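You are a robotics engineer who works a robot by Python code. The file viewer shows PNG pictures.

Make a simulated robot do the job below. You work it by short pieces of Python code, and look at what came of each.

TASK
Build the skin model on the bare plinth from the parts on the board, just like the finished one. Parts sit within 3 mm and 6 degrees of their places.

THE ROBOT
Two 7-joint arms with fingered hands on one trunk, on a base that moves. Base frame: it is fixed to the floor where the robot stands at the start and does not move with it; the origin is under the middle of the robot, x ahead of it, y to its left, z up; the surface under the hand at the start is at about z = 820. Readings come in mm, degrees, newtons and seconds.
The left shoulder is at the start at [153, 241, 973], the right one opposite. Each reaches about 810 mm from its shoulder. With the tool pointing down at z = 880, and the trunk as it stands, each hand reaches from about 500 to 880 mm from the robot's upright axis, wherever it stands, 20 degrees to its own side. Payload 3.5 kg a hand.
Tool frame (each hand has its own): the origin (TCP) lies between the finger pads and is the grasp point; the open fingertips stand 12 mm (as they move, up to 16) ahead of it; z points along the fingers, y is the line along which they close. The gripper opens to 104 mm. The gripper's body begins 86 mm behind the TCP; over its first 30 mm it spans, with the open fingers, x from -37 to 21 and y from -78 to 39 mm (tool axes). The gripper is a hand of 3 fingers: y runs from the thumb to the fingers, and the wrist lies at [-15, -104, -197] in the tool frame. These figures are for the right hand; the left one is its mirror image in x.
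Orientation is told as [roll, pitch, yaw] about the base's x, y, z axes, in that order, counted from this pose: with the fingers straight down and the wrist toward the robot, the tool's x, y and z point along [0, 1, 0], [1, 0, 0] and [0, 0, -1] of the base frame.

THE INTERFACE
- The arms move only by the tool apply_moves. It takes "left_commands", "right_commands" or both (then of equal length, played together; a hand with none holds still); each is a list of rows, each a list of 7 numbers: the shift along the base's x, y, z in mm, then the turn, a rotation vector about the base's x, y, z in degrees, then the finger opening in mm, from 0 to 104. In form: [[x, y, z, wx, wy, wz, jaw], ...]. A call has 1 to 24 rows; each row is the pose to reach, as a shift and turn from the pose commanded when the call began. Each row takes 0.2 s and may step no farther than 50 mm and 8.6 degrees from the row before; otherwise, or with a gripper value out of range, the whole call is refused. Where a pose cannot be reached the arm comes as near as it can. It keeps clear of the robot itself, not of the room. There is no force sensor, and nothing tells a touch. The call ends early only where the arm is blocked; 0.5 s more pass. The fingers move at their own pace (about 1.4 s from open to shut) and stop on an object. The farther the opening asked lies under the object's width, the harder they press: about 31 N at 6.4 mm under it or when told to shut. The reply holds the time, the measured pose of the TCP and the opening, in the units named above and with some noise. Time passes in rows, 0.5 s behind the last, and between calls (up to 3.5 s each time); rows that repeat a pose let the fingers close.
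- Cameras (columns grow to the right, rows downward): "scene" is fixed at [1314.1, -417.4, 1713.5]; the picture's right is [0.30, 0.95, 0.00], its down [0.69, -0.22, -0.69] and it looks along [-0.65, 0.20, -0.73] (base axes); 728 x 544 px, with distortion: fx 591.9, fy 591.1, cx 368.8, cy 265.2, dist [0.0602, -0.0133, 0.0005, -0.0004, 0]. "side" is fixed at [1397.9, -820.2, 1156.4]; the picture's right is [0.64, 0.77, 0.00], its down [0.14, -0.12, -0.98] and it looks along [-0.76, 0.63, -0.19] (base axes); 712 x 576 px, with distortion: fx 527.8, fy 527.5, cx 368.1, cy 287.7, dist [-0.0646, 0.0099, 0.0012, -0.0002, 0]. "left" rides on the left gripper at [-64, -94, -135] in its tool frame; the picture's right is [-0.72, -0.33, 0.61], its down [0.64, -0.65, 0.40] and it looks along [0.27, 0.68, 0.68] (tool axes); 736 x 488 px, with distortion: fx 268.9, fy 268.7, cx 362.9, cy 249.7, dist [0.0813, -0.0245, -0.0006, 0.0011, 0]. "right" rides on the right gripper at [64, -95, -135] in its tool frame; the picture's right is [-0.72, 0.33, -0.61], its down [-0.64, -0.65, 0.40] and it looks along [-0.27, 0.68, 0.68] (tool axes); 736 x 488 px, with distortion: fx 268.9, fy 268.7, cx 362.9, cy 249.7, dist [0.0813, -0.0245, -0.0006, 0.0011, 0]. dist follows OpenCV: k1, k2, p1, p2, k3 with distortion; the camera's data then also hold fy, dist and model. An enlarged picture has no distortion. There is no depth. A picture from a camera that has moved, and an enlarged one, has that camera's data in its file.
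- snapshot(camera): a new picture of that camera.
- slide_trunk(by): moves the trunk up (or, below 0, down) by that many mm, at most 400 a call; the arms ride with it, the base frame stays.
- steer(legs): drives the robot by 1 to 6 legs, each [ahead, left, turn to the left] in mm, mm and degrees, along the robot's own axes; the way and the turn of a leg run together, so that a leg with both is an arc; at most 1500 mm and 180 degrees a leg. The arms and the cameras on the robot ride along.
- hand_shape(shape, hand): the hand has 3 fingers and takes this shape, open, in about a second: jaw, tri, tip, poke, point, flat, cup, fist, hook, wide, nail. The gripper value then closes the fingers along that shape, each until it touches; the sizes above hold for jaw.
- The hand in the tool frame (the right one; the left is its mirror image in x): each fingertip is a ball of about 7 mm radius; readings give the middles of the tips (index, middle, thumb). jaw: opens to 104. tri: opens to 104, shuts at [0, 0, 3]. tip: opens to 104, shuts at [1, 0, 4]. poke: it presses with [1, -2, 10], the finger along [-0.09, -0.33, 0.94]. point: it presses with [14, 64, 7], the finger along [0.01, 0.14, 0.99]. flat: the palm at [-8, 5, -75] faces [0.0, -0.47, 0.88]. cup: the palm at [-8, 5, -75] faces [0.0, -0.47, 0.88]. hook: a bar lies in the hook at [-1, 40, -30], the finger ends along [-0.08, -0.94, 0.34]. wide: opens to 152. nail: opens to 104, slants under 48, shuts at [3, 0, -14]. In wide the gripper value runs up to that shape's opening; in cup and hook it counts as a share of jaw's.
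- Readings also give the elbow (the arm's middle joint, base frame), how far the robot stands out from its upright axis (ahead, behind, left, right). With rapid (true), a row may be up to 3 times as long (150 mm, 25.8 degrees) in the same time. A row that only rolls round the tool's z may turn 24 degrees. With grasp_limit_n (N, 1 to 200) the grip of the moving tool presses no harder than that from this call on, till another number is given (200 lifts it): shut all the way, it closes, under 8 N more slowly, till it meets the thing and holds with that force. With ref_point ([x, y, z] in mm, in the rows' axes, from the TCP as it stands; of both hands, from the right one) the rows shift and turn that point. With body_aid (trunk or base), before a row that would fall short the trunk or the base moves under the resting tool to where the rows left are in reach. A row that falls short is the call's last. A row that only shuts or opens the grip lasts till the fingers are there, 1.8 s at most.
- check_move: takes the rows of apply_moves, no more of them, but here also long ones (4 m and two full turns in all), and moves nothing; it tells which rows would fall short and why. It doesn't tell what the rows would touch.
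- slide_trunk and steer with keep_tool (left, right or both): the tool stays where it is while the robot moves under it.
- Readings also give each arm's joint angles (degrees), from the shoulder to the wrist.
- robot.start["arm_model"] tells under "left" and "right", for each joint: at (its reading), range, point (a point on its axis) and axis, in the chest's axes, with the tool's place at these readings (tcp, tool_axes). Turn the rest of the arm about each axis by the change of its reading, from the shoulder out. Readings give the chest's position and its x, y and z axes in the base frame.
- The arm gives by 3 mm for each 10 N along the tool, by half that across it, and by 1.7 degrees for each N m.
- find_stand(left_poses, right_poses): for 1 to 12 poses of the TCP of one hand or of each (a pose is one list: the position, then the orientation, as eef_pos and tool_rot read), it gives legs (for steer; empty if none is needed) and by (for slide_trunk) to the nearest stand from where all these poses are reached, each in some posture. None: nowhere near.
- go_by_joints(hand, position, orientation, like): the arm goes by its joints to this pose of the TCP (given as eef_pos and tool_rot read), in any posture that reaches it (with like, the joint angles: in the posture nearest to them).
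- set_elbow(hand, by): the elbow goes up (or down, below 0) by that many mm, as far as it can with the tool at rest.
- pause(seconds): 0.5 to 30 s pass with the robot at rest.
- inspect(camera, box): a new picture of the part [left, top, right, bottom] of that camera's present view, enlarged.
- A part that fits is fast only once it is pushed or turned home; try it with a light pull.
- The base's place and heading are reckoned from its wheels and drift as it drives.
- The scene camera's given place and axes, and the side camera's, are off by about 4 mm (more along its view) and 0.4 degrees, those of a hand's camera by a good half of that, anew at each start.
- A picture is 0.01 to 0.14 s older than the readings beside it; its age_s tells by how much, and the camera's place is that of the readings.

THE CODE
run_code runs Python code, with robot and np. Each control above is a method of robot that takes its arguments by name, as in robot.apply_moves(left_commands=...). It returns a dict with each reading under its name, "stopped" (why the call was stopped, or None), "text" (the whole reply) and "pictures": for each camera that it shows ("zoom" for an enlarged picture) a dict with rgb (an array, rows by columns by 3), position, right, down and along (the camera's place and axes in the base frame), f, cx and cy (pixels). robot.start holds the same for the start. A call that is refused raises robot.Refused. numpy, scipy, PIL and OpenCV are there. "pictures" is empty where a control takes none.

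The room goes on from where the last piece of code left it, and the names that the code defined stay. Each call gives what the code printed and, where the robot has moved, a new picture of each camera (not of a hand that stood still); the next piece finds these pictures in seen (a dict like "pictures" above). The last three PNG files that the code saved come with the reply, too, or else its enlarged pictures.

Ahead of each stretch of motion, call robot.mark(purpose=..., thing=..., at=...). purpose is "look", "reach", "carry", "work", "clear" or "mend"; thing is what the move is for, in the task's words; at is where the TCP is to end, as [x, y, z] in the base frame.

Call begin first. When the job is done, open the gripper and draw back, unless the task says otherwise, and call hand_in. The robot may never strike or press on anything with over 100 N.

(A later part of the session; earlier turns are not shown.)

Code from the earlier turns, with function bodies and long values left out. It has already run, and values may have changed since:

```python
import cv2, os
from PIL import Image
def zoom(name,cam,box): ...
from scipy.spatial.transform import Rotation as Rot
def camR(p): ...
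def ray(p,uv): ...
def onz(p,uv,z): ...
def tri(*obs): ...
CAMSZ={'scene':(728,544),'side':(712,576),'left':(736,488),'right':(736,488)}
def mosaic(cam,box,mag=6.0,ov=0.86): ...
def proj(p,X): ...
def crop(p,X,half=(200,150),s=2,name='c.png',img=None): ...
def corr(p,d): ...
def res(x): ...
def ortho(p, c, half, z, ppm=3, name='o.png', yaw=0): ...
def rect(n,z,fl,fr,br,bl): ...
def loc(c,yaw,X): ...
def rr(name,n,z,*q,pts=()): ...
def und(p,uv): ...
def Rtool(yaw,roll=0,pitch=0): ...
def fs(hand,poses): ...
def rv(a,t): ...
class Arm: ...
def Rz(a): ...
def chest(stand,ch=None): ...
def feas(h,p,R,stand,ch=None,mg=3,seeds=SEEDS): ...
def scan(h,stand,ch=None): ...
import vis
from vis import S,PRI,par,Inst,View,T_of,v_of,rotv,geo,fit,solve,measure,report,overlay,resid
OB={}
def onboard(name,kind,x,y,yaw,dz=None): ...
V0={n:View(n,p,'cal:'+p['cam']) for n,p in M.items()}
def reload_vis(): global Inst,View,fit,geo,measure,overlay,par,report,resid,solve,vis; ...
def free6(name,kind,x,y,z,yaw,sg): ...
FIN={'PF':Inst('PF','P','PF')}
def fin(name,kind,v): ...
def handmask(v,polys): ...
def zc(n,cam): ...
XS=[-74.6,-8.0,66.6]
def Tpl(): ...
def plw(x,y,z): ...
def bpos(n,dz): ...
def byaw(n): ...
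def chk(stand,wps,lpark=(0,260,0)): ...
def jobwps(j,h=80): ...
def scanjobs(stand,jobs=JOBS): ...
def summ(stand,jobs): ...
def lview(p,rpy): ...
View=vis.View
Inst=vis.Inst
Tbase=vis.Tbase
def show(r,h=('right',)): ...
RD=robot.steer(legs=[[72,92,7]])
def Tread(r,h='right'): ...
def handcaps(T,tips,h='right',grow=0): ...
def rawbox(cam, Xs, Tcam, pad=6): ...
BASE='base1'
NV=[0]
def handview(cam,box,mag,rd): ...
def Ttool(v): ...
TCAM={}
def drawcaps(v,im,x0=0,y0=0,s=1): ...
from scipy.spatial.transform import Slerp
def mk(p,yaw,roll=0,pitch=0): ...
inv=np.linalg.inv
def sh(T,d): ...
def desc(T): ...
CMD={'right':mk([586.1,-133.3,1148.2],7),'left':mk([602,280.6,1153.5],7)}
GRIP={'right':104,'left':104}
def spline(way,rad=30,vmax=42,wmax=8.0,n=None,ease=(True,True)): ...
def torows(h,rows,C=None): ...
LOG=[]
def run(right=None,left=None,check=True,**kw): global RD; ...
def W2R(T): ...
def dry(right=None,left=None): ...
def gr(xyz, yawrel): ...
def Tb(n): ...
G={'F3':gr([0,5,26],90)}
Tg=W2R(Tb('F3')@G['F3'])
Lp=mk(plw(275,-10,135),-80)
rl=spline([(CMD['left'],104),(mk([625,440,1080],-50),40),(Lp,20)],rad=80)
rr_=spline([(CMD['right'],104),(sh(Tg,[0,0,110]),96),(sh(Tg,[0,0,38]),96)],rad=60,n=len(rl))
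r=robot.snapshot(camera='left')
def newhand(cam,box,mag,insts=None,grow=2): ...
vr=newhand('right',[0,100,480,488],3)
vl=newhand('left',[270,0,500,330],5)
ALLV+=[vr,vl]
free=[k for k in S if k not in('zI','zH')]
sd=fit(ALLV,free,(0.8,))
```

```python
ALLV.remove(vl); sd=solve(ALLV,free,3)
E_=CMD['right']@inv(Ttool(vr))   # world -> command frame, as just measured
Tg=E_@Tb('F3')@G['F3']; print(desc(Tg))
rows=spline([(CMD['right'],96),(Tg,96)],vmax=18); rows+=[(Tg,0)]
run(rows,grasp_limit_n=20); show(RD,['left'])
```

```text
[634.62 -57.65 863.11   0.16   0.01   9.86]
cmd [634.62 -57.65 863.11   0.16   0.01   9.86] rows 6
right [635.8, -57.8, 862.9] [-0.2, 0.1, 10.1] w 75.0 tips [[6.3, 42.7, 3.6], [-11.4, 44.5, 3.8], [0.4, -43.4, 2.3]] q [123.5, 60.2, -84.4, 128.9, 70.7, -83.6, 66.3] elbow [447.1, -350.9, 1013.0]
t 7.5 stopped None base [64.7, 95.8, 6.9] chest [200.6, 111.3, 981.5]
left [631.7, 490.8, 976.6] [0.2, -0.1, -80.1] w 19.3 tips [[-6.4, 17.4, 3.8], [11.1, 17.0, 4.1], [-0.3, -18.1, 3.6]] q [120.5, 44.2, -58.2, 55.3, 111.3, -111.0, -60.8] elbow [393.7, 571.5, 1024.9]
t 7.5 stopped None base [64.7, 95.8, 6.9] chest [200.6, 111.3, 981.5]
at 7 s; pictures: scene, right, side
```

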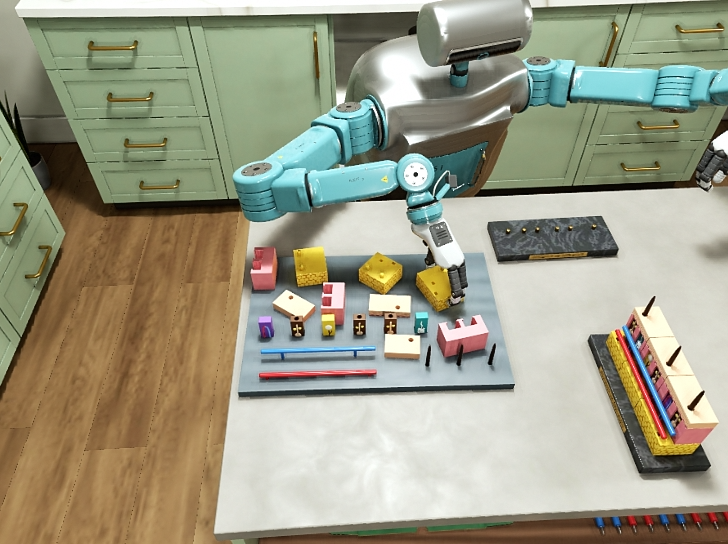

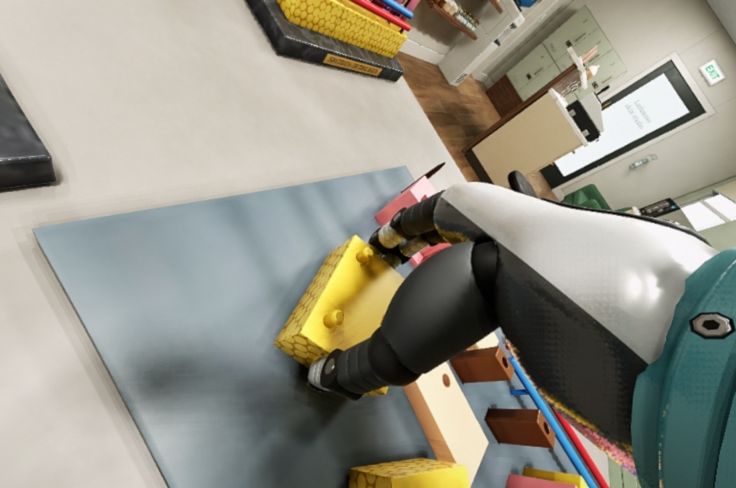

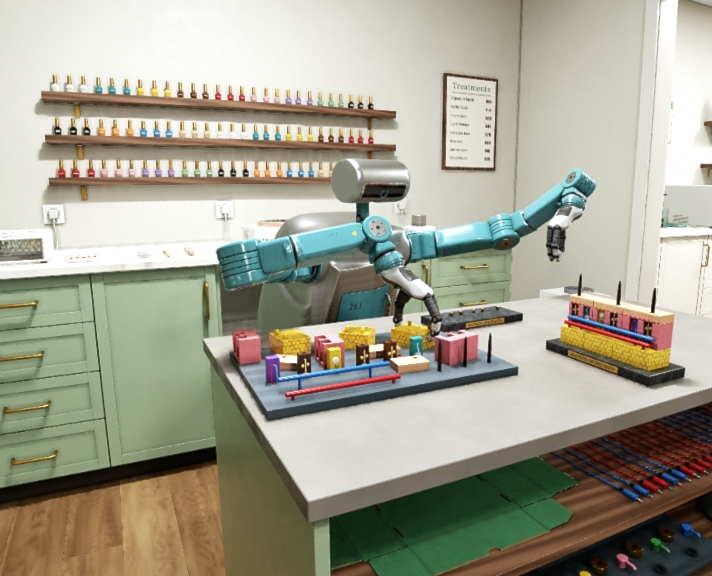

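```python
TGT={}
for i in range(3):
    TGT['F%d'%(i+1)]=[XS[i],0.1,0]; TGT['D%d'%(i+1)]=[XS[i],10.1,34]; TGT['E%d'%(i+1)]=[XS[i],10.1,82]
TGT['Vr']=[0,-24.5,43.3]; TGT['Vb']=[0,-15.3,53.4]
def Tt(n,d=(0,0,0)): return Tpl()@T_of(np.r_[np.array(TGT[n])+d,0,0,0])
Th=W2R(Tt('F3',(0,0,17))@G['F3']); print(desc(Th))
robot.mark(purpose='carry',thing='long fat block',at=sh(Th,[0,0,-17])[:3,3].round().tolist())
rows=spline([(CMD['right'],0),(sh(CMD['right'],[0,0,60]),0),(sh(Th,[0,0,40]),0),(Th,0)],rad=45)
run(rows);
```

```text
[568.3  288.76 885.85  -0.02   0.    77.22]
cmd [568.3  288.76 885.85  -0.02   0.    77.22] rows 13
right [569.8, 289.2, 884.3] [0.2, -0.1, 77.0] w 73.6 tips [[6.3, 42.7, 3.6], [-11.4, 44.5, 3.8], [0.4, -43.4, 2.3]] q [119.5, 5.1, -78.6, 89.1, 87.7, -66.3, 16.6] elbow [544.4, -88.2, 1019.8]
t 10.5 stopped None base [64.7, 95.8, 6.9] chest [201.1, 111.3, 981.0]
at 11 s; pictures: scene, right, side
```

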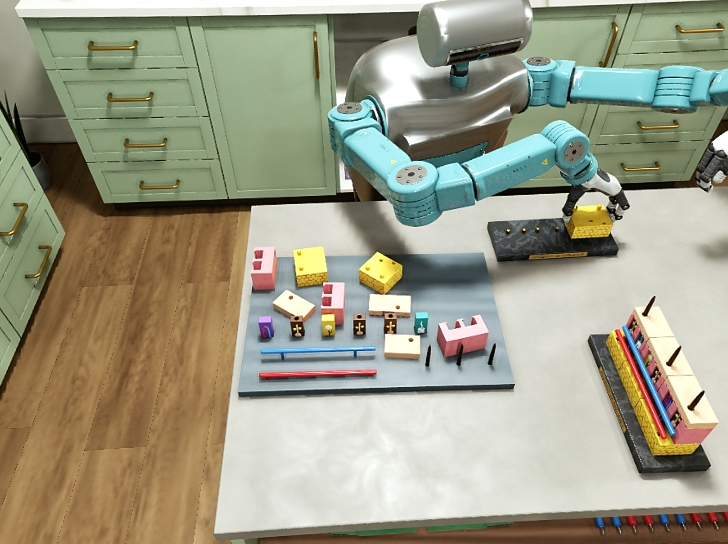

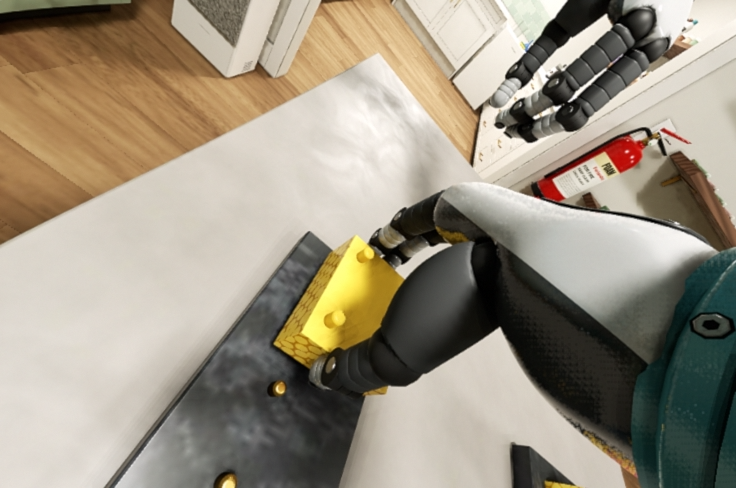

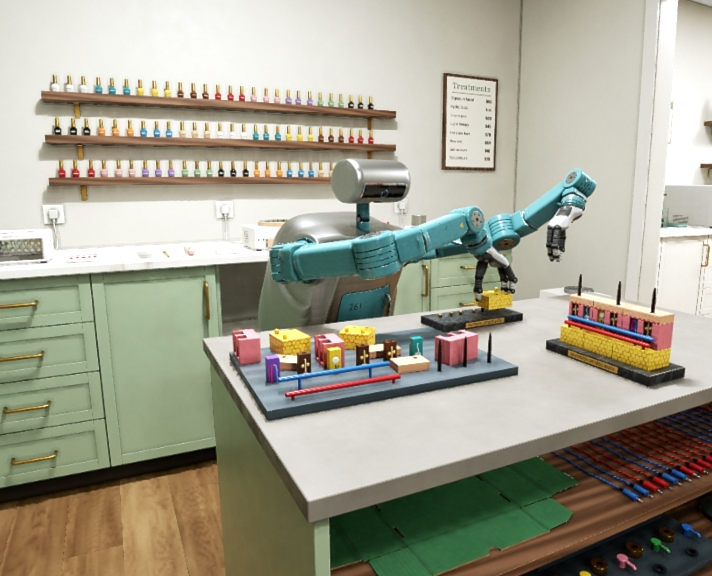

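```python
def handcaps(T,tips,h='right',grow=0):
    sx=1 if h=='right' else -1; tips=np.array(tips,float); caps=[]
    def W(p): return T[:3,:3]@np.array(p,float)+T[:3,3]
    for tip,base in ((tips[0],(11*sx,31,-86)),(tips[1],(-14*sx,31,-88))):
        base=np.array(base,float); d=np.linalg.norm(base-tip); u=(base-tip)/d; o=np.array([0,-u[2],u[1]]); b=np.sqrt(max(4,49**2-(d/2)**2))
        dip=tip+u*d*.2+o*b*.7; pip=tip+u*d*.5+o*b
        caps+=[(W(tip),W(dip),7.2+grow),(W(dip),W(pip),9.5+grow),(W(pip),W(base),11.5+grow)]
    tip=tips[2]; base=np.array([2*sx,-17,-100.]); d=np.linalg.norm(base-tip); u=(base-tip)/d; o=-np.array([0,-u[2],u[1]]); b=np.sqrt(max(1,56.5**2-(d/2)**2))
    ip=tip+u*d*.2+o*b*.55; mcp=tip+u*d*.5+o*b*.85
    caps+=[(W(tip),W(ip),8+grow),(W(ip),W(mcp),10.5+grow),(W(mcp),W(base),16+grow)]
    caps+=[(W((-2*sx,18,-97)),W((-10*sx,-45,-140)),27+grow),(W((-12*sx,-55,-150)),W((-15*sx,-104,-197)),42+grow)]
    caps+=[(W((70*sx,-108,-148)),W((72*sx,-114,-155)),20+grow),(W((70*sx,-108,-148)),W((20*sx,-70,-160)),6+grow)]
    return caps
def allcaps(cam,grow=1.5):
    out=[]
    for h in('left','right'):
        T=Tbase(BASE)@Tread(RD,h); c=handcaps(T,RD[h+'_fingertips'],h,grow)
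        if h==cam: c=c[:-3]
        else: c.append((T[:3,:3]@[-15,-104,-197]+T[:3,3],np.array(RD[h+'_elbow'],float),48))
        out+=c
    return out
def coarse(v,objs,R=14,apply=True):
    img=cv2.GaussianBlur(v.p['rgb'].astype(np.float32),(0,0),1.2)
    gx=cv2.Sobel(img,cv2.CV_32F,1,0)/8; gy=cv2.Sobel(img,cv2.CV_32F,0,1)/8; H,W=img.shape[:2]
    Rc=v.cam(); U=[];N=[]; al=list(v.insts)+list(v.occ)
    for o in objs:
        g=geo(o.kind);P,t=vis.wpts(o,Rc[1]);ok=~vis.hidden(P,Rc[1],al,o,caps=v.caps)&~np.isin(g.tag,o.skip)
        for f in(-.6,0,.6):
            a,z=v.proj(P+t*g.h[:,None]*f,Rc);b,_=v.proj(P+t*(g.h[:,None]*f+.5),Rc);d=b-a;d/=np.linalg.norm(d,axis=1)[:,None]+1e-9
            k=ok&(z>20)&(a[:,0]>R+2)&(a[:,0]<W-R-2)&(a[:,1]>R+2)&(a[:,1]<H-R-2);U.append(a[k]);N.append(np.c_[-d[k,1],d[k,0]])
    U=np.concatenate(U).round().astype(int);N=np.concatenate(N)
    if len(U)<10: return np.zeros(2),0
    sc_=np.zeros((2*R+1,2*R+1))
    for (x,y),n in zip(U,N):
        g=np.linalg.norm(gx[y-R:y+R+1,x-R:x+R+1]*n[0]+gy[y-R:y+R+1,x-R:x+R+1]*n[1],axis=2); sc_+=np.minimum(g,20)
    j,i=np.unravel_index(sc_.argmax(),sc_.shape); d=np.array([i-R,j-R],float)
    if apply:
        k=v.loc[1]; x0=S[k].copy(); X=np.mean([o.T()[:3,3] for o in objs],0)[None]
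        u0=v.proj(X)[0][0]; J=[]
        for a in range(3): S[k][a]+=.1; J.append((v.proj(X)[0][0]-u0)/.1); S[k][:]=x0
        S[k][:3]+=np.linalg.pinv(np.array(J).T)@d
    return d,sc_.max()/np.median(sc_)
LIVE=dict(OB)
def livelist(near=None,r=1e9):
    return [o for o in LIVE.values() if near is None or o.kind in 'PB' or np.linalg.norm(o.T()[:3,3]-near)<r]
def campose(cam):
    if cam in('scene','side'): p=robot.start['pictures'][cam]; return camR(p),np.array(p['position'])
    T=Tread(RD,cam)@TCAM[cam]; return T[:3,:3].T,T[:3,3]
def tilebox(cam,Xs,mag):
    W,H=CAMSZ[cam]; b=np.array(rawbox(cam,Xs,campose(cam),3)); c=(b[:2]+b[2:])/2; hs=np.maximum((b[2:]-b[:2])/2,[W/mag/2,H/mag/2])
    if (hs<np.array([W,H])/mag/2*1.12).all(): hs=np.array([W,H])/mag/2
    c=np.clip(c,hs,np.array([W,H])-hs); return [*(c-hs+.01),*(c+hs-.01)]
def cube(c,h): return np.array([np.array(c)+np.array([a,b,d])*h for a in(-1,1) for b in(-1,1) for d in(-1,1)])
LFIX=None
def fixedview(cam,c,h=45,mag=6,box=None):
    p=mosaic(cam,box or tilebox(cam,cube(c,h),mag),mag); NV[0]+=1
    if cam=='left':
        p.update(LFIX); k='n:%d'%NV[0]; par(k,np.zeros(6),[.3,.3,.3,.03,.03,.03]); v=View('l%d'%NV[0],p,'cal:lfix',k)
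    else: v=View(cam[:2]+str(NV[0]),p,'cal:'+cam)
    v.caps=allcaps(cam); v.insts=livelist(c,230); return v
def rightview(box=(150,150,520,470),mag=3.3):
    p=mosaic('right',box,mag); NV[0]+=1; k='n:%d'%NV[0]; par(k,np.zeros(6),[.7,.7,.7,.05,.05,.05])
    v=View('r%d'%NV[0],p,'cal:right',k,BASE); v.rd=RD; v.cmd=CMD['right'].copy(); v.caps=allcaps('right'); v.insts=livelist(); return v
def onplinth(name,kind,T,sig=(3,3,3,3,3,3)):
    NV[0]+=1; k='h:%d'%NV[0]; par(k,v_of(inv(Tpl())@T),sig)
    o=Inst(name,kind,lambda:T_of(S['PL'])@T_of(S[k]),[k,'PL']); o.k=k; LIVE[name]=o; return o
def sheet(views,X,mm=(60,45),name='ov.png',size=(760,570),meas=True):
    ims=[]
    for v in views:
        z=v.proj(np.array([X],float))[1][0]; ppm=v.p['f']/z; hf=(mm[0]*ppm,mm[1]*ppm)
        im=overlay(v,X,hf,size[0]/(2*hf[0]),None,meas); ims.append(cv2.resize(im,size))
    while len(ims)%2: ims.append(np.zeros_like(ims[0]))
    Image.fromarray(np.vstack([np.hstack(ims[i:i+2]) for i in range(0,len(ims),2)])).save(name)
o=onplinth('F3','F3',Tbase(BASE)@CMD['right']@inv(G['F3']))
vl=newhand('left',[270,0,500,260],5); vl.caps=allcaps('left'); vl.insts=livelist(); PRI[vl.loc[1]][1][:]=[2,2,2,.3,.3,.3]
print(coarse(vl,[LIVE['PL'],LIVE['BD'],LIVE['D3']]))
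vl.insts=[LIVE[k] for k in('PL','BD','D3','H3','F1','F2','F3')]; vl.occ=livelist()
fit([vl],[vl.loc[1],o.k],(2.5,1.5,1,.8)); print(S[vl.loc[1]],S[o.k]); report([vl])
Image.fromarray(drawcaps(vl,overlay(vl,None,s=1,name=None))).save('ov2.png')
```

```text
(array([1., 7.]), np.float64(2.864864457013581))
[-0.39 -2.61 -0.18 -0.01  0.02 -0.02] [67.13  0.65 15.97  0.78 -0.05 -0.1 ]
l6 PL:72/0.04 BD:42/0.08 D3:86/0.11 H3:14/0.11 F1:7/0.17 F2:25/0.11 F3:42/0.03
at 11 s; pictures: ov2.png
```

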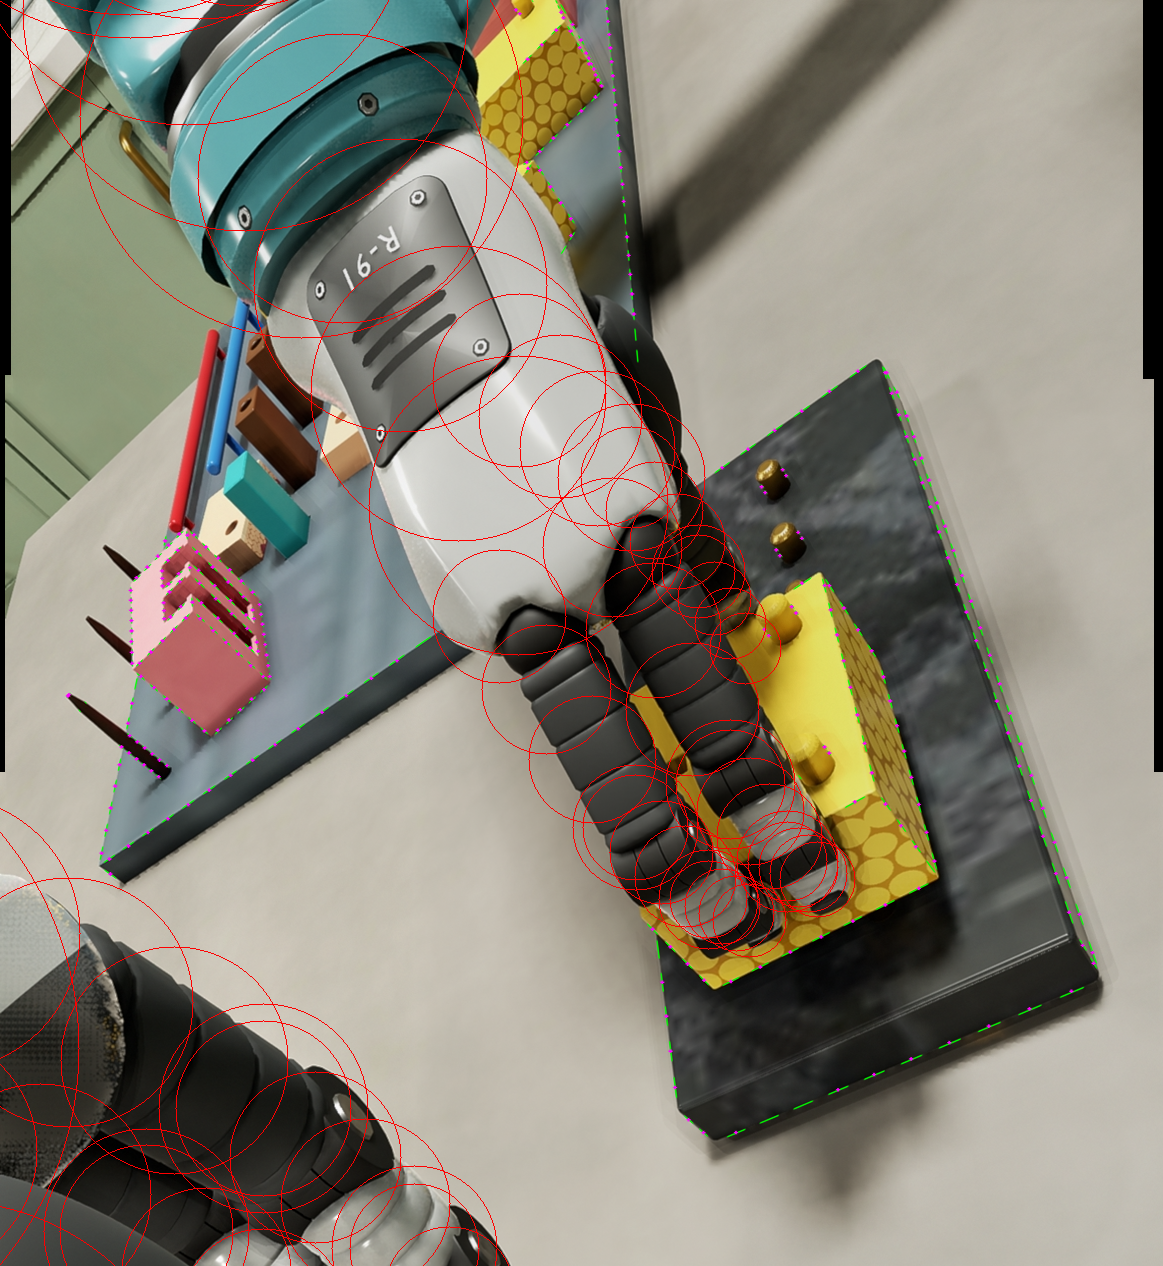

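```python
PRI[vl.loc[1]][1][:]=[.7,.7,.7,.05,.05,.05]
c=o.T()[:3,3]+[0,0,15]
vs=[fixedview('scene',c),fixedview('side',c),rightview(),vl]
print(coarse(vs[2],[LIVE['PL']],R=16))
sd=fit(vs,[o.k,vs[2].loc[1]],(2.5,1.5,1,.7)); report(vs); print(S[o.k],sd[o.k],S[vs[2].loc[1]])
ALLV+=vs
free=[k for k in S if k not in('zI','zH')]
sd=solve(ALLV,free,4)
for k in free:
    if k[0] in 'cPnh' or k==BASE or k=='zb': print(k,S[k],sd[k])
print('tool',desc(W2R(Ttool(vs[2]))),'cmd',desc(CMD['right']))
print('tool in part',desc(inv(o.T())@Ttool(vs[2])))
sheet(vs,c,(80,60))
```

```text
(array([3., 8.]), np.float64(2.4720119122584814))
sc7 F3:51/0.17 PL:35/0.24
si8 F3:57/0.19 PL:60/0.25 BD:5/0.71
r9 F3:39/0.05 PL:34/0.04
l6 PL:72/0.04 BD:42/0.08 D3:86/0.11 H3:14/0.11 F1:7/0.17 F2:25/0.10 F3:42/0.08
[66.76  0.57 15.62  0.7  -0.26 -0.16] [0.04 0.03 0.03 0.05 0.05 0.03] [-0.8  -1.63 -0.7   0.06 -0.01  0.04]
cal:scene [-1.29 -2.15  0.33  0.08 -0.11  0.01] [1.05 0.45 1.27 0.01 0.05 0.05]
cal:side [-2.62 -5.59 -1.91  0.02 -0.17 -0.16] [1.38 0.39 1.26 0.01 0.07 0.01]
cal:left [ 0.36 -0.29  4.48  0.09  0.16 -0.04] [0.59 0.52 0.66 0.05 0.04 0.05]
cal:right [-1.69  0.19  1.3   0.18 -0.18  0.02] [0.58 0.5  0.58 0.05 0.04 0.05]
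zb [837.46] [0.37]
PL [560.97 223.16 842.8   -0.02  -0.02  77.12] [0.63 0.58 0.38 0.01 0.02 0.07]
PF [946.65 177.51 843.04   0.06  -0.04 -14.16] [0.69 0.69 0.38 0.02 0.01 0.07]
base1 [ 1.01 -0.1   0.08 -0.01 -0.02 -0.04] [0.67 0.64 0.27 0.02 0.02 0.04]
n:1 [ 0.62  0.55  0.83 -0.03 -0.01 -0.  ] [0.45 0.43 0.42 0.03 0.03 0.03]
n:2 [-0.44  0.09  0.89 -0.02 -0.04  0.02] [0.51 0.54 0.49 0.03 0.03 0.03]
n:r0 [-0.33 -0.18 -0.06 -0.   -0.01 -0.02] [0.49 0.51 0.5  0.03 0.03 0.03]
n:l0 [ 0.98  0.5  -0.2   0.04  0.03 -0.02] [0.51 0.52 0.49 0.04 0.03 0.04]
n:3 [-0.54  0.24 -0.46 -0.01  0.03 -0.01] [0.4  0.42 0.41 0.03 0.03 0.03]
n:4 [-0. -0. -0. -0. -0.  0.] [0.7  0.7  0.7  0.05 0.05 0.05]
h:5 [66.78  0.63 15.58  0.69 -0.3  -0.14] [0.09 0.04 0.05 0.05 0.05 0.03]
n:6 [-0.51 -0.62 -0.44 -0.01  0.01 -0.  ] [0.55 0.57 0.51 0.03 0.03 0.03]
n:9 [ 0.08 -0.59 -0.24  0.05 -0.02  0.04] [0.52 0.52 0.5  0.04 0.04 0.03]
tool [569.38 291.05 883.67   0.19  -0.08  77.02] cmd [568.3  288.76 885.85  -0.02   0.    77.22]
tool in part [ 1.58  5.41 25.28 -0.49  0.2  -0.  ]
at 11 s; pictures: ov.png
```

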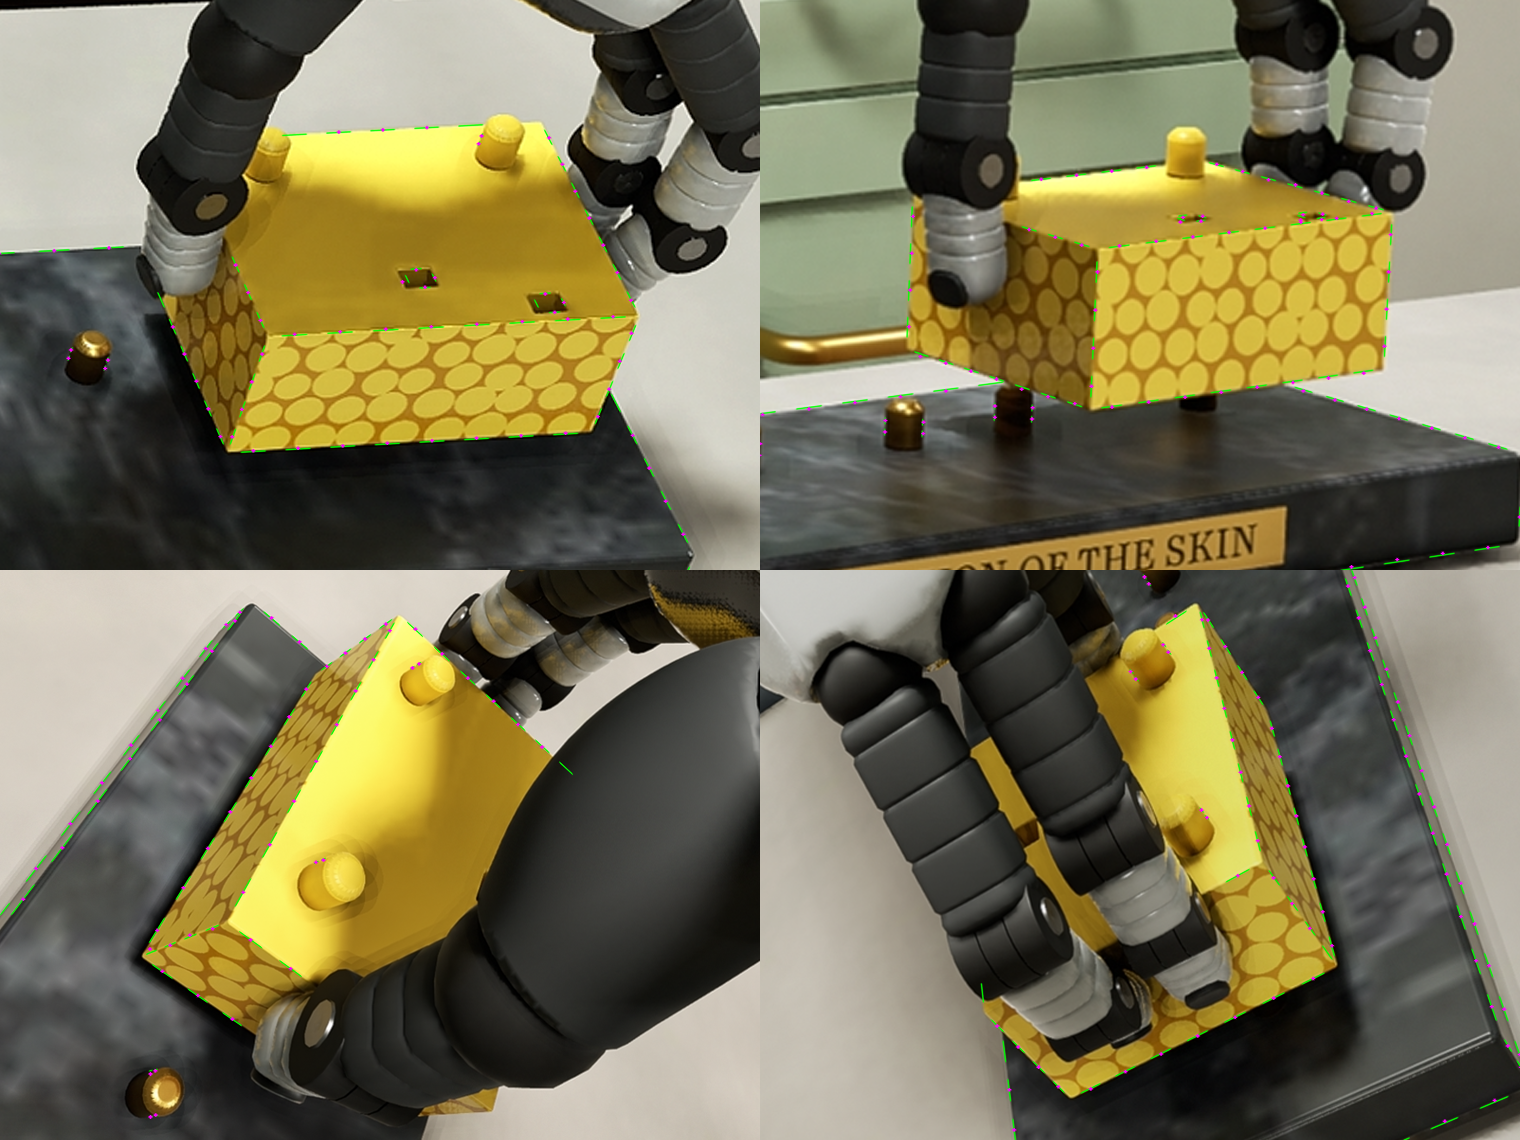

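```python
print('PL resid',[ (v.name,np.round(np.mean(resid(v,LIVE['PL'])[:,None]*v.m[LIVE['PL']][:,3:5],0),2)) for v in vs])
pl_=vl.pic(); LFIX={k:np.array(pl_[k]) for k in('position','right','down','along')}; par('cal:lfix',np.zeros(6),[.5,.5,.5,.05,.05,.05])
def fixedview(cam,c,h=45,mag=6,box=None):
    p=mosaic(cam,box or tilebox(cam,cube(c,h),mag),mag); NV[0]+=1; k='n:%d'%NV[0]
    if cam=='left':
        p.update(LFIX); par(k,np.zeros(6),[.4,.4,.4,.03,.03,.03]); v=View('l%d'%NV[0],p,'cal:lfix',k)
    else: par(k,np.zeros(6),[.3,.3,.1,.002,.002,.002]); v=View(cam[:2]+str(NV[0]),p,'cal:'+cam,k)
    v.caps=allcaps(cam); v.insts=livelist(c,230); return v
for v in vs[:2]:
    NV[0]+=1;k='n:%d'%NV[0]; par(k,np.zeros(6),[.3,.3,.1,.002,.002,.002]); v.loc.append(k); v.deps.append(k)
sd=fit(vs,[o.k]+[v.loc[1] for v in vs],(1,.7)); report(vs); print(S[o.k],[S[v.loc[1]] for v in vs])
for v in vs[:2]: print(v.p['f'],v.p['cx'],v.p['cy'],v.p['n'])
```

```text
PL resid [('sc7', array([0.03, 0.24])), ('si8', array([-0.06,  0.03])), ('r9', array([ 0.04, -0.05])), ('l6', array([-0.03,  0.15]))]
sc7 F3:51/0.05 PL:35/0.10
si8 F3:56/0.15 PL:58/0.06 BD:5/0.57
r9 F3:39/0.04 PL:34/0.03
l6 PL:72/0.06 BD:39/0.06 D3:85/0.11 H3:14/0.11 F1:5/0.16 F2:23/0.15 F3:42/0.05
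[66.79  0.63 15.66  0.7  -0.27 -0.14] [array([ 0.06,  0.05, -0.03, -0.  , -0.  , -0.  ]), array([-0.06, -0.17, -0.02, -0.  , -0.  , -0.  ]), array([ 0.17, -0.64, -0.24,  0.06, -0.  ,  0.03]), array([-0.56, -0.62, -0.46, -0.01,  0.01, -0.  ])]
3542.7 -938.6999999999999 531.9 1
3118.4 -389.90000000000003 221.79999999999998 1
at 11 s; pictures: none, as the robot has not moved
```

```python
XS=[-74.7,-7.92,66.85]
for i in range(3):
    TGT['F%d'%(i+1)]=[XS[i],0.15,0]; TGT['D%d'%(i+1)]=[XS[i],10.15,34]; TGT['E%d'%(i+1)]=[XS[i],10.15,82]
TGT['Vr']=[0.05,-24.45,43.3]; TGT['Vb']=[0.05,-15.25,53.4]
def cmdfor(o,Ttarget):
    B=Tbase(BASE); return inv(B)@Ttarget@inv(o.T())@B@CMD['right']
def err(o,n=None): 
    e=v_of(inv(Tt(n or o.name))@o.T()); return e
def observe(name,kind=None,Tpred=None,cams=('scene','side','right','left'),h=45,dz=15,rngs=(2.5,1.5,1,.7),mm=(70,52),also=(),rbox=(150,150,520,470),rmag=3.3,sig=(3,3,3,3,3,3),skip=()):
    global VS
    old=LIVE[name]; kind=kind or old.kind
    o=onplinth(name,kind,Tpred if Tpred is not None else old.T(),sig); o.skip=skip
    c=o.T()[:3,3]+[0,0,dz]; VS=[]
    for cam in cams:
        if cam=='right':
            v=rightview(rbox,rmag); v.insts=livelist(c,260)
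            S[v.loc[1]][:3]=0
            ref=[x for x in v.insts if x is not o]
            coarse(v,ref,R=10)
        else: v=fixedview(cam,c,h,6 if cam!='left' else 5)
        VS.append(v)
    fr=[o.k]+[v.loc[1] for v in VS]+[LIVE[a].k for a in also]
    sd=fit(VS,fr,rngs); report(VS)
    print(name,'err',err(o),'sd',sd[o.k])
    for a in also: print('  ',a,'err',err(LIVE[a]))
    for v in VS:
        if v.p['cam']=='right': print('tool-cmd',desc(W2R(Ttool(v)))-desc(CMD['right']),'tool in part',desc(inv(o.T())@Ttool(v)))
    sheet(VS,c,mm); return o
def moved(o,C0): 
    B=Tbase(BASE); return B@CMD['right']@inv(C0)@inv(B)@o.T()
C0=CMD['right'].copy()
Ta=cmdfor(o,Tt('F3',(0,0,12.5))); Tb_=cmdfor(o,Tt('F3',(0,0,-2.5)))
rows=[(Ta,0)]+spline([(Ta,0),(Tb_,0)],vmax=4.5)
run(rows)
o=observe('F3',Tpred=Tt('F3',(0,0,.5)))
```

```text
cmd [568.48 288.89 867.62  -0.72   0.27  77.36] rows 7
right [569.6, 289.1, 868.6] [-0.8, 0.2, 77.5] w 73.6 tips [[6.3, 42.7, 3.6], [-11.4, 44.5, 3.8], [-0.2, -42.4, 2.7]] q [119.5, 5.5, -80.9, 90.6, 86.6, -64.5, 17.2] elbow [547.2, -90.5, 1013.7]
t 12.2 stopped None base [64.7, 95.8, 6.9] chest [200.5, 110.9, 979.5]
sc13 F3:52/0.07 PL:34/0.13
si14 F3:57/0.17 PL:49/0.09 BD:7/0.35
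r15 F3:39/0.06 PL:34/0.03
l16 F3:43/0.05 PL:51/0.04
F3 err [-0.35  0.04  0.48 -0.21 -0.02  0.23] sd [0.05 0.04 0.04 0.05 0.05 0.03]
tool-cmd [ 0.44  1.49  0.64 -0.1   0.    0.05] tool in part [ 1.01  5.75 25.06 -0.6   0.28  0.02]
at 12 s; pictures: scene, right, side, ov.png
```

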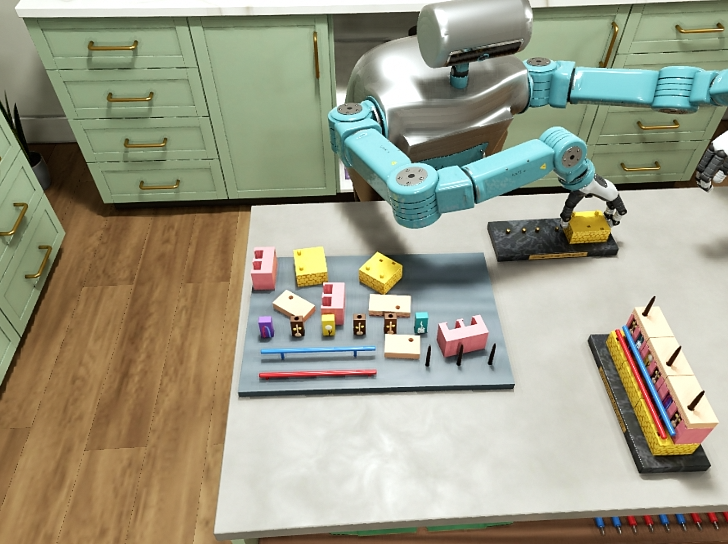

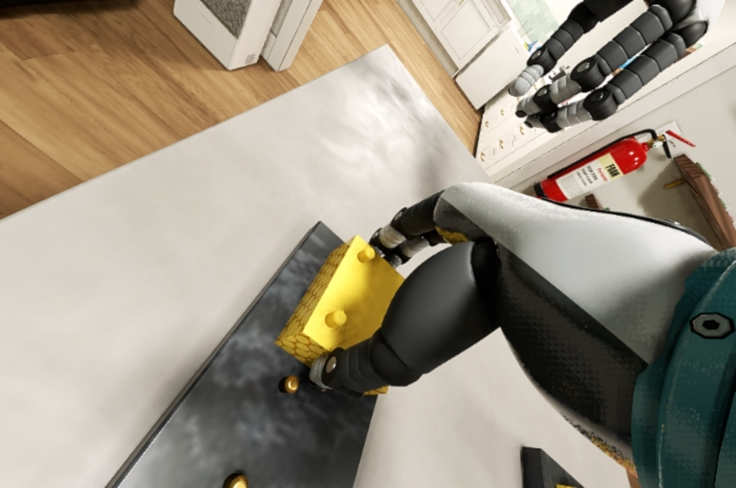

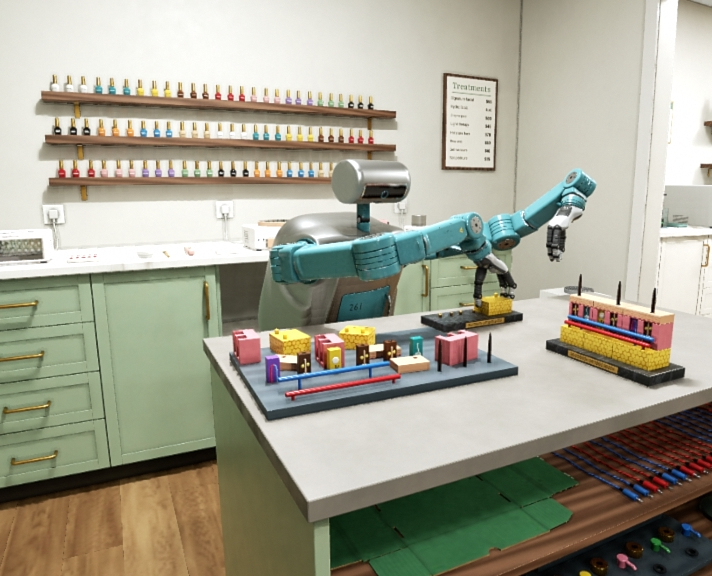

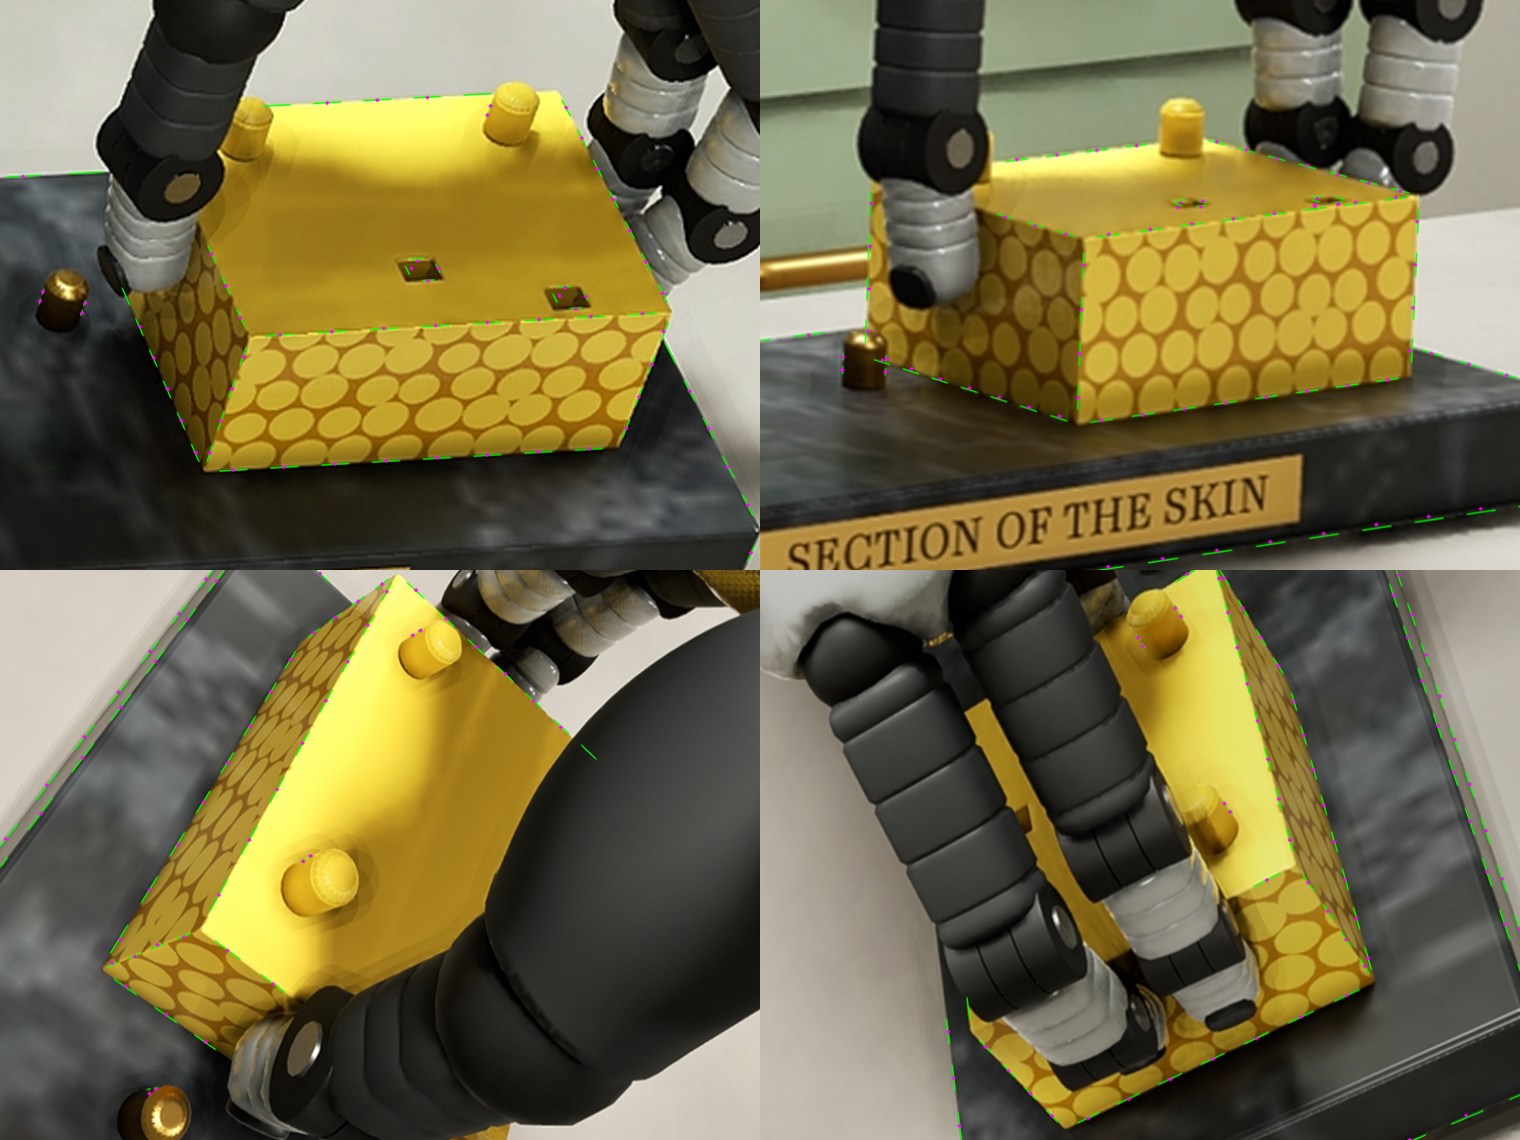

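```python
def tipsfor(w): return [[6,w/2+7,3.7],[-11,w/2+7,4],[0,-w/2-7,2.6]]
def boxdist(P,o):
    g=geo(o.kind);T=o.T();Pl=(P-T[:3,3])@T[:3,:3]; d=np.full(len(P),1e9)
    for lo,hi in g.box:
        q=np.maximum(lo-Pl,Pl-hi); d=np.minimum(d,np.linalg.norm(np.maximum(q,0),axis=1)+np.minimum(q.max(1),0))
    return d-(1 if o.kind[0] in 'VH' else 0)
def clearance(rows,held=None,ignore=(),w=None,top=4,start=None,tips=None):
    B=Tbase(BASE); seq=[(CMD['right'] if start is None else start,GRIP['right'])]+list(rows); res={}
    obs=[x for n,x in list(LIVE.items())+list(FIN.items()) if n not in ignore and (held is None or n!=held[0])]
    for k in range(1,len(seq)):
        for f in(.33,.67,1):
            T=seq[k][0].copy();T[:3,3]=seq[k-1][0][:3,3]*(1-f)+T[:3,3]*f
            T[:3,:3]=Slerp([0,1],Rot.from_matrix([seq[k-1][0][:3,:3],seq[k][0][:3,:3]]))([f]).as_matrix()[0];T=B@T
            caps=handcaps(T,tips or tipsfor(w if w is not None else seq[k][1]))
            P=np.concatenate([np.linspace(a,b,5) for a,b,r in caps]);r=np.repeat([c[2] for c in caps],5)
            if held:
                Tp=T@inv(held[1]);Q=geo(LIVE[held[0]].kind);Qp=Q.P@Tp[:3,:3].T+Tp[:3,3]
            for x in obs:
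                if x.kind not in 'PB' and np.linalg.norm(x.T()[:3,3]-T[:3,3])>260: continue
                d=(boxdist(P,x)-r).min(); key='hand-'+x.name
                if d<res.get(key,(1e9,))[0]: res[key]=(round(d,1),k)
                if held and k>1:
                    d=(boxdist(Qp,x)-np.abs(Q.r)).min(); key='part-'+x.name
                    if d<res.get(key,(1e9,))[0]: res[key]=(round(d,1),k)
    out=sorted(res.items(),key=lambda a:a[1][0])[:top]
    print('clearance',[(k,float(v[0]),v[1]) for k,v in out]); return out
NAME={'F1':'short fat block','F2':'middle fat block','F3':'long fat block','D1':'short dermis block','D2':'middle dermis block','D3':'long dermis block',
'E1':'short epidermis plate','E2':'middle epidermis plate','E3':'long epidermis plate','Vr':'red vessel','Vb':'blue vessel','Ip':'capillary loop insert','Iy':'touch corpuscle insert','It':'sweat gland insert',
'Ia':'hair follicle insert','Ib':'hair follicle insert','Ic':'hair follicle insert','H1':'hair','H2':'hair','H3':'hair'}
def at(T): return [float(round(x)) for x in T[:3,3]]
def release(n,w,unload=2.5,rise=32,**kw):
    C=CMD['right']; U=sh(C,[0,0,unload]); E=sh(U,[0,0,rise])
    robot.mark(purpose='clear',thing=NAME[n],at=at(E))
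    rows=[(C,w)]+spline([(C,w),(E,w)],vmax=22,ease=(True,False))
    return run(rows,**kw)
def yawpath(A,B_,ya,yb):
    # split a long turn so that it goes the intended way round
    return None
def reachrows(Tg,w,over=62,mid=None,rad=50,slow=True):
    C=CMD['right']; top=sh(Tg,[0,0,over]); way=[(C,GRIP['right'])]
    way.append((sh(C,[0,0,max(12,top[2,3]-C[2,3])]),GRIP['right']))
    if mid is not None: way+=[(m,w) for m in mid]
    else:
        M_=way[-1][0].copy(); M_[:3,3]=M_[:3,3]*.6+top[:3,3]*.4; M_[:3,:3]=Slerp([0,1],Rot.from_matrix([C[:3,:3],top[:3,:3]]))([.4]).as_matrix()[0]; way.append((M_,w))
    way+=[(top,w),(sh(Tg,[0,0,14]),w)]
    rows=spline(way,rad=[15]+[rad]*(len(way)-4)+[min(rad,over-25)],ease=(False,False))
    return rows+[(sh(Tg,[0,0,4]),w),(Tg,w)]
release('F3',94)
G['F2']=gr([0,0,26],0); Tg=W2R(Tb('F2')@G['F2']); rows=reachrows(Tg,80); clearance(rows); print(len(rows)); dry(rows)
for T,j in rows: print(desc(T),round(j))
```

```text
cmd [568.48 288.89 902.12  -0.72   0.27  77.36] rows 4
right [569.4, 290.7, 903.5] [-0.8, 0.3, 77.5] w 94.2 tips [[5.5, 53.3, 4.2], [-11.6, 54.4, 3.8], [0.6, -54.5, 3.4]] q [122.4, 4.2, -77.9, 87.4, 89.8, -68.0, 15.5] elbow [542.0, -81.7, 1031.3]
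t 14.4 stopped None base [64.7, 95.8, 6.9] chest [200.5, 110.8, 979.5]
clearance [('hand-D2', 8.8, 18), ('hand-F2', 9.1, 17), ('hand-BD', 14.8, 18), ('hand-F3', 19.0, 1)]
18
every row is in reach
right fingertips at the last pose, as now bent (base frame): [[510.0, -233.0, 859.0], [527.0, -235.0, 859.0], [502.0, -342.0, 860.0]]
[566.21 267.17 925.37  -0.69   0.26  77.56] 93
[562.11 227.94 925.37  -0.64   0.25  77.92] 90
[558.   188.71 925.37  -0.59   0.23  78.28] 88
[553.9  149.49 925.37  -0.54   0.21  78.64] 86
[549.8  110.26 925.37  -0.49   0.19  79.  ] 83
[545.69  71.03 925.37  -0.44   0.18  79.36] 81
[541.59  31.8  925.37  -0.39   0.16  79.72] 80
[537.48  -7.42 925.37  -0.34   0.14  80.08] 80
[533.38 -46.65 925.37  -0.29   0.12  80.43] 80
[529.28 -85.88 925.37  -0.24   0.1   80.79] 80
[ 525.17 -125.11  925.37   -0.19    0.08   81.15] 80
[ 521.07 -164.33  925.37   -0.14    0.06   81.51] 80
[ 516.97 -203.56  925.37   -0.09    0.04   81.87] 80
[ 512.86 -242.79  925.37   -0.04    0.02   82.23] 80
[ 509.05 -279.25  914.97    0.02   -0.     82.64] 80
[ 508.2  -287.37  877.37    0.02   -0.     82.64] 80
[ 508.2  -287.37  867.37    0.02   -0.     82.64] 80
[ 508.2  -287.37  863.37    0.02   -0.     82.64] 80
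at 14 s; pictures: scene, right, side
```

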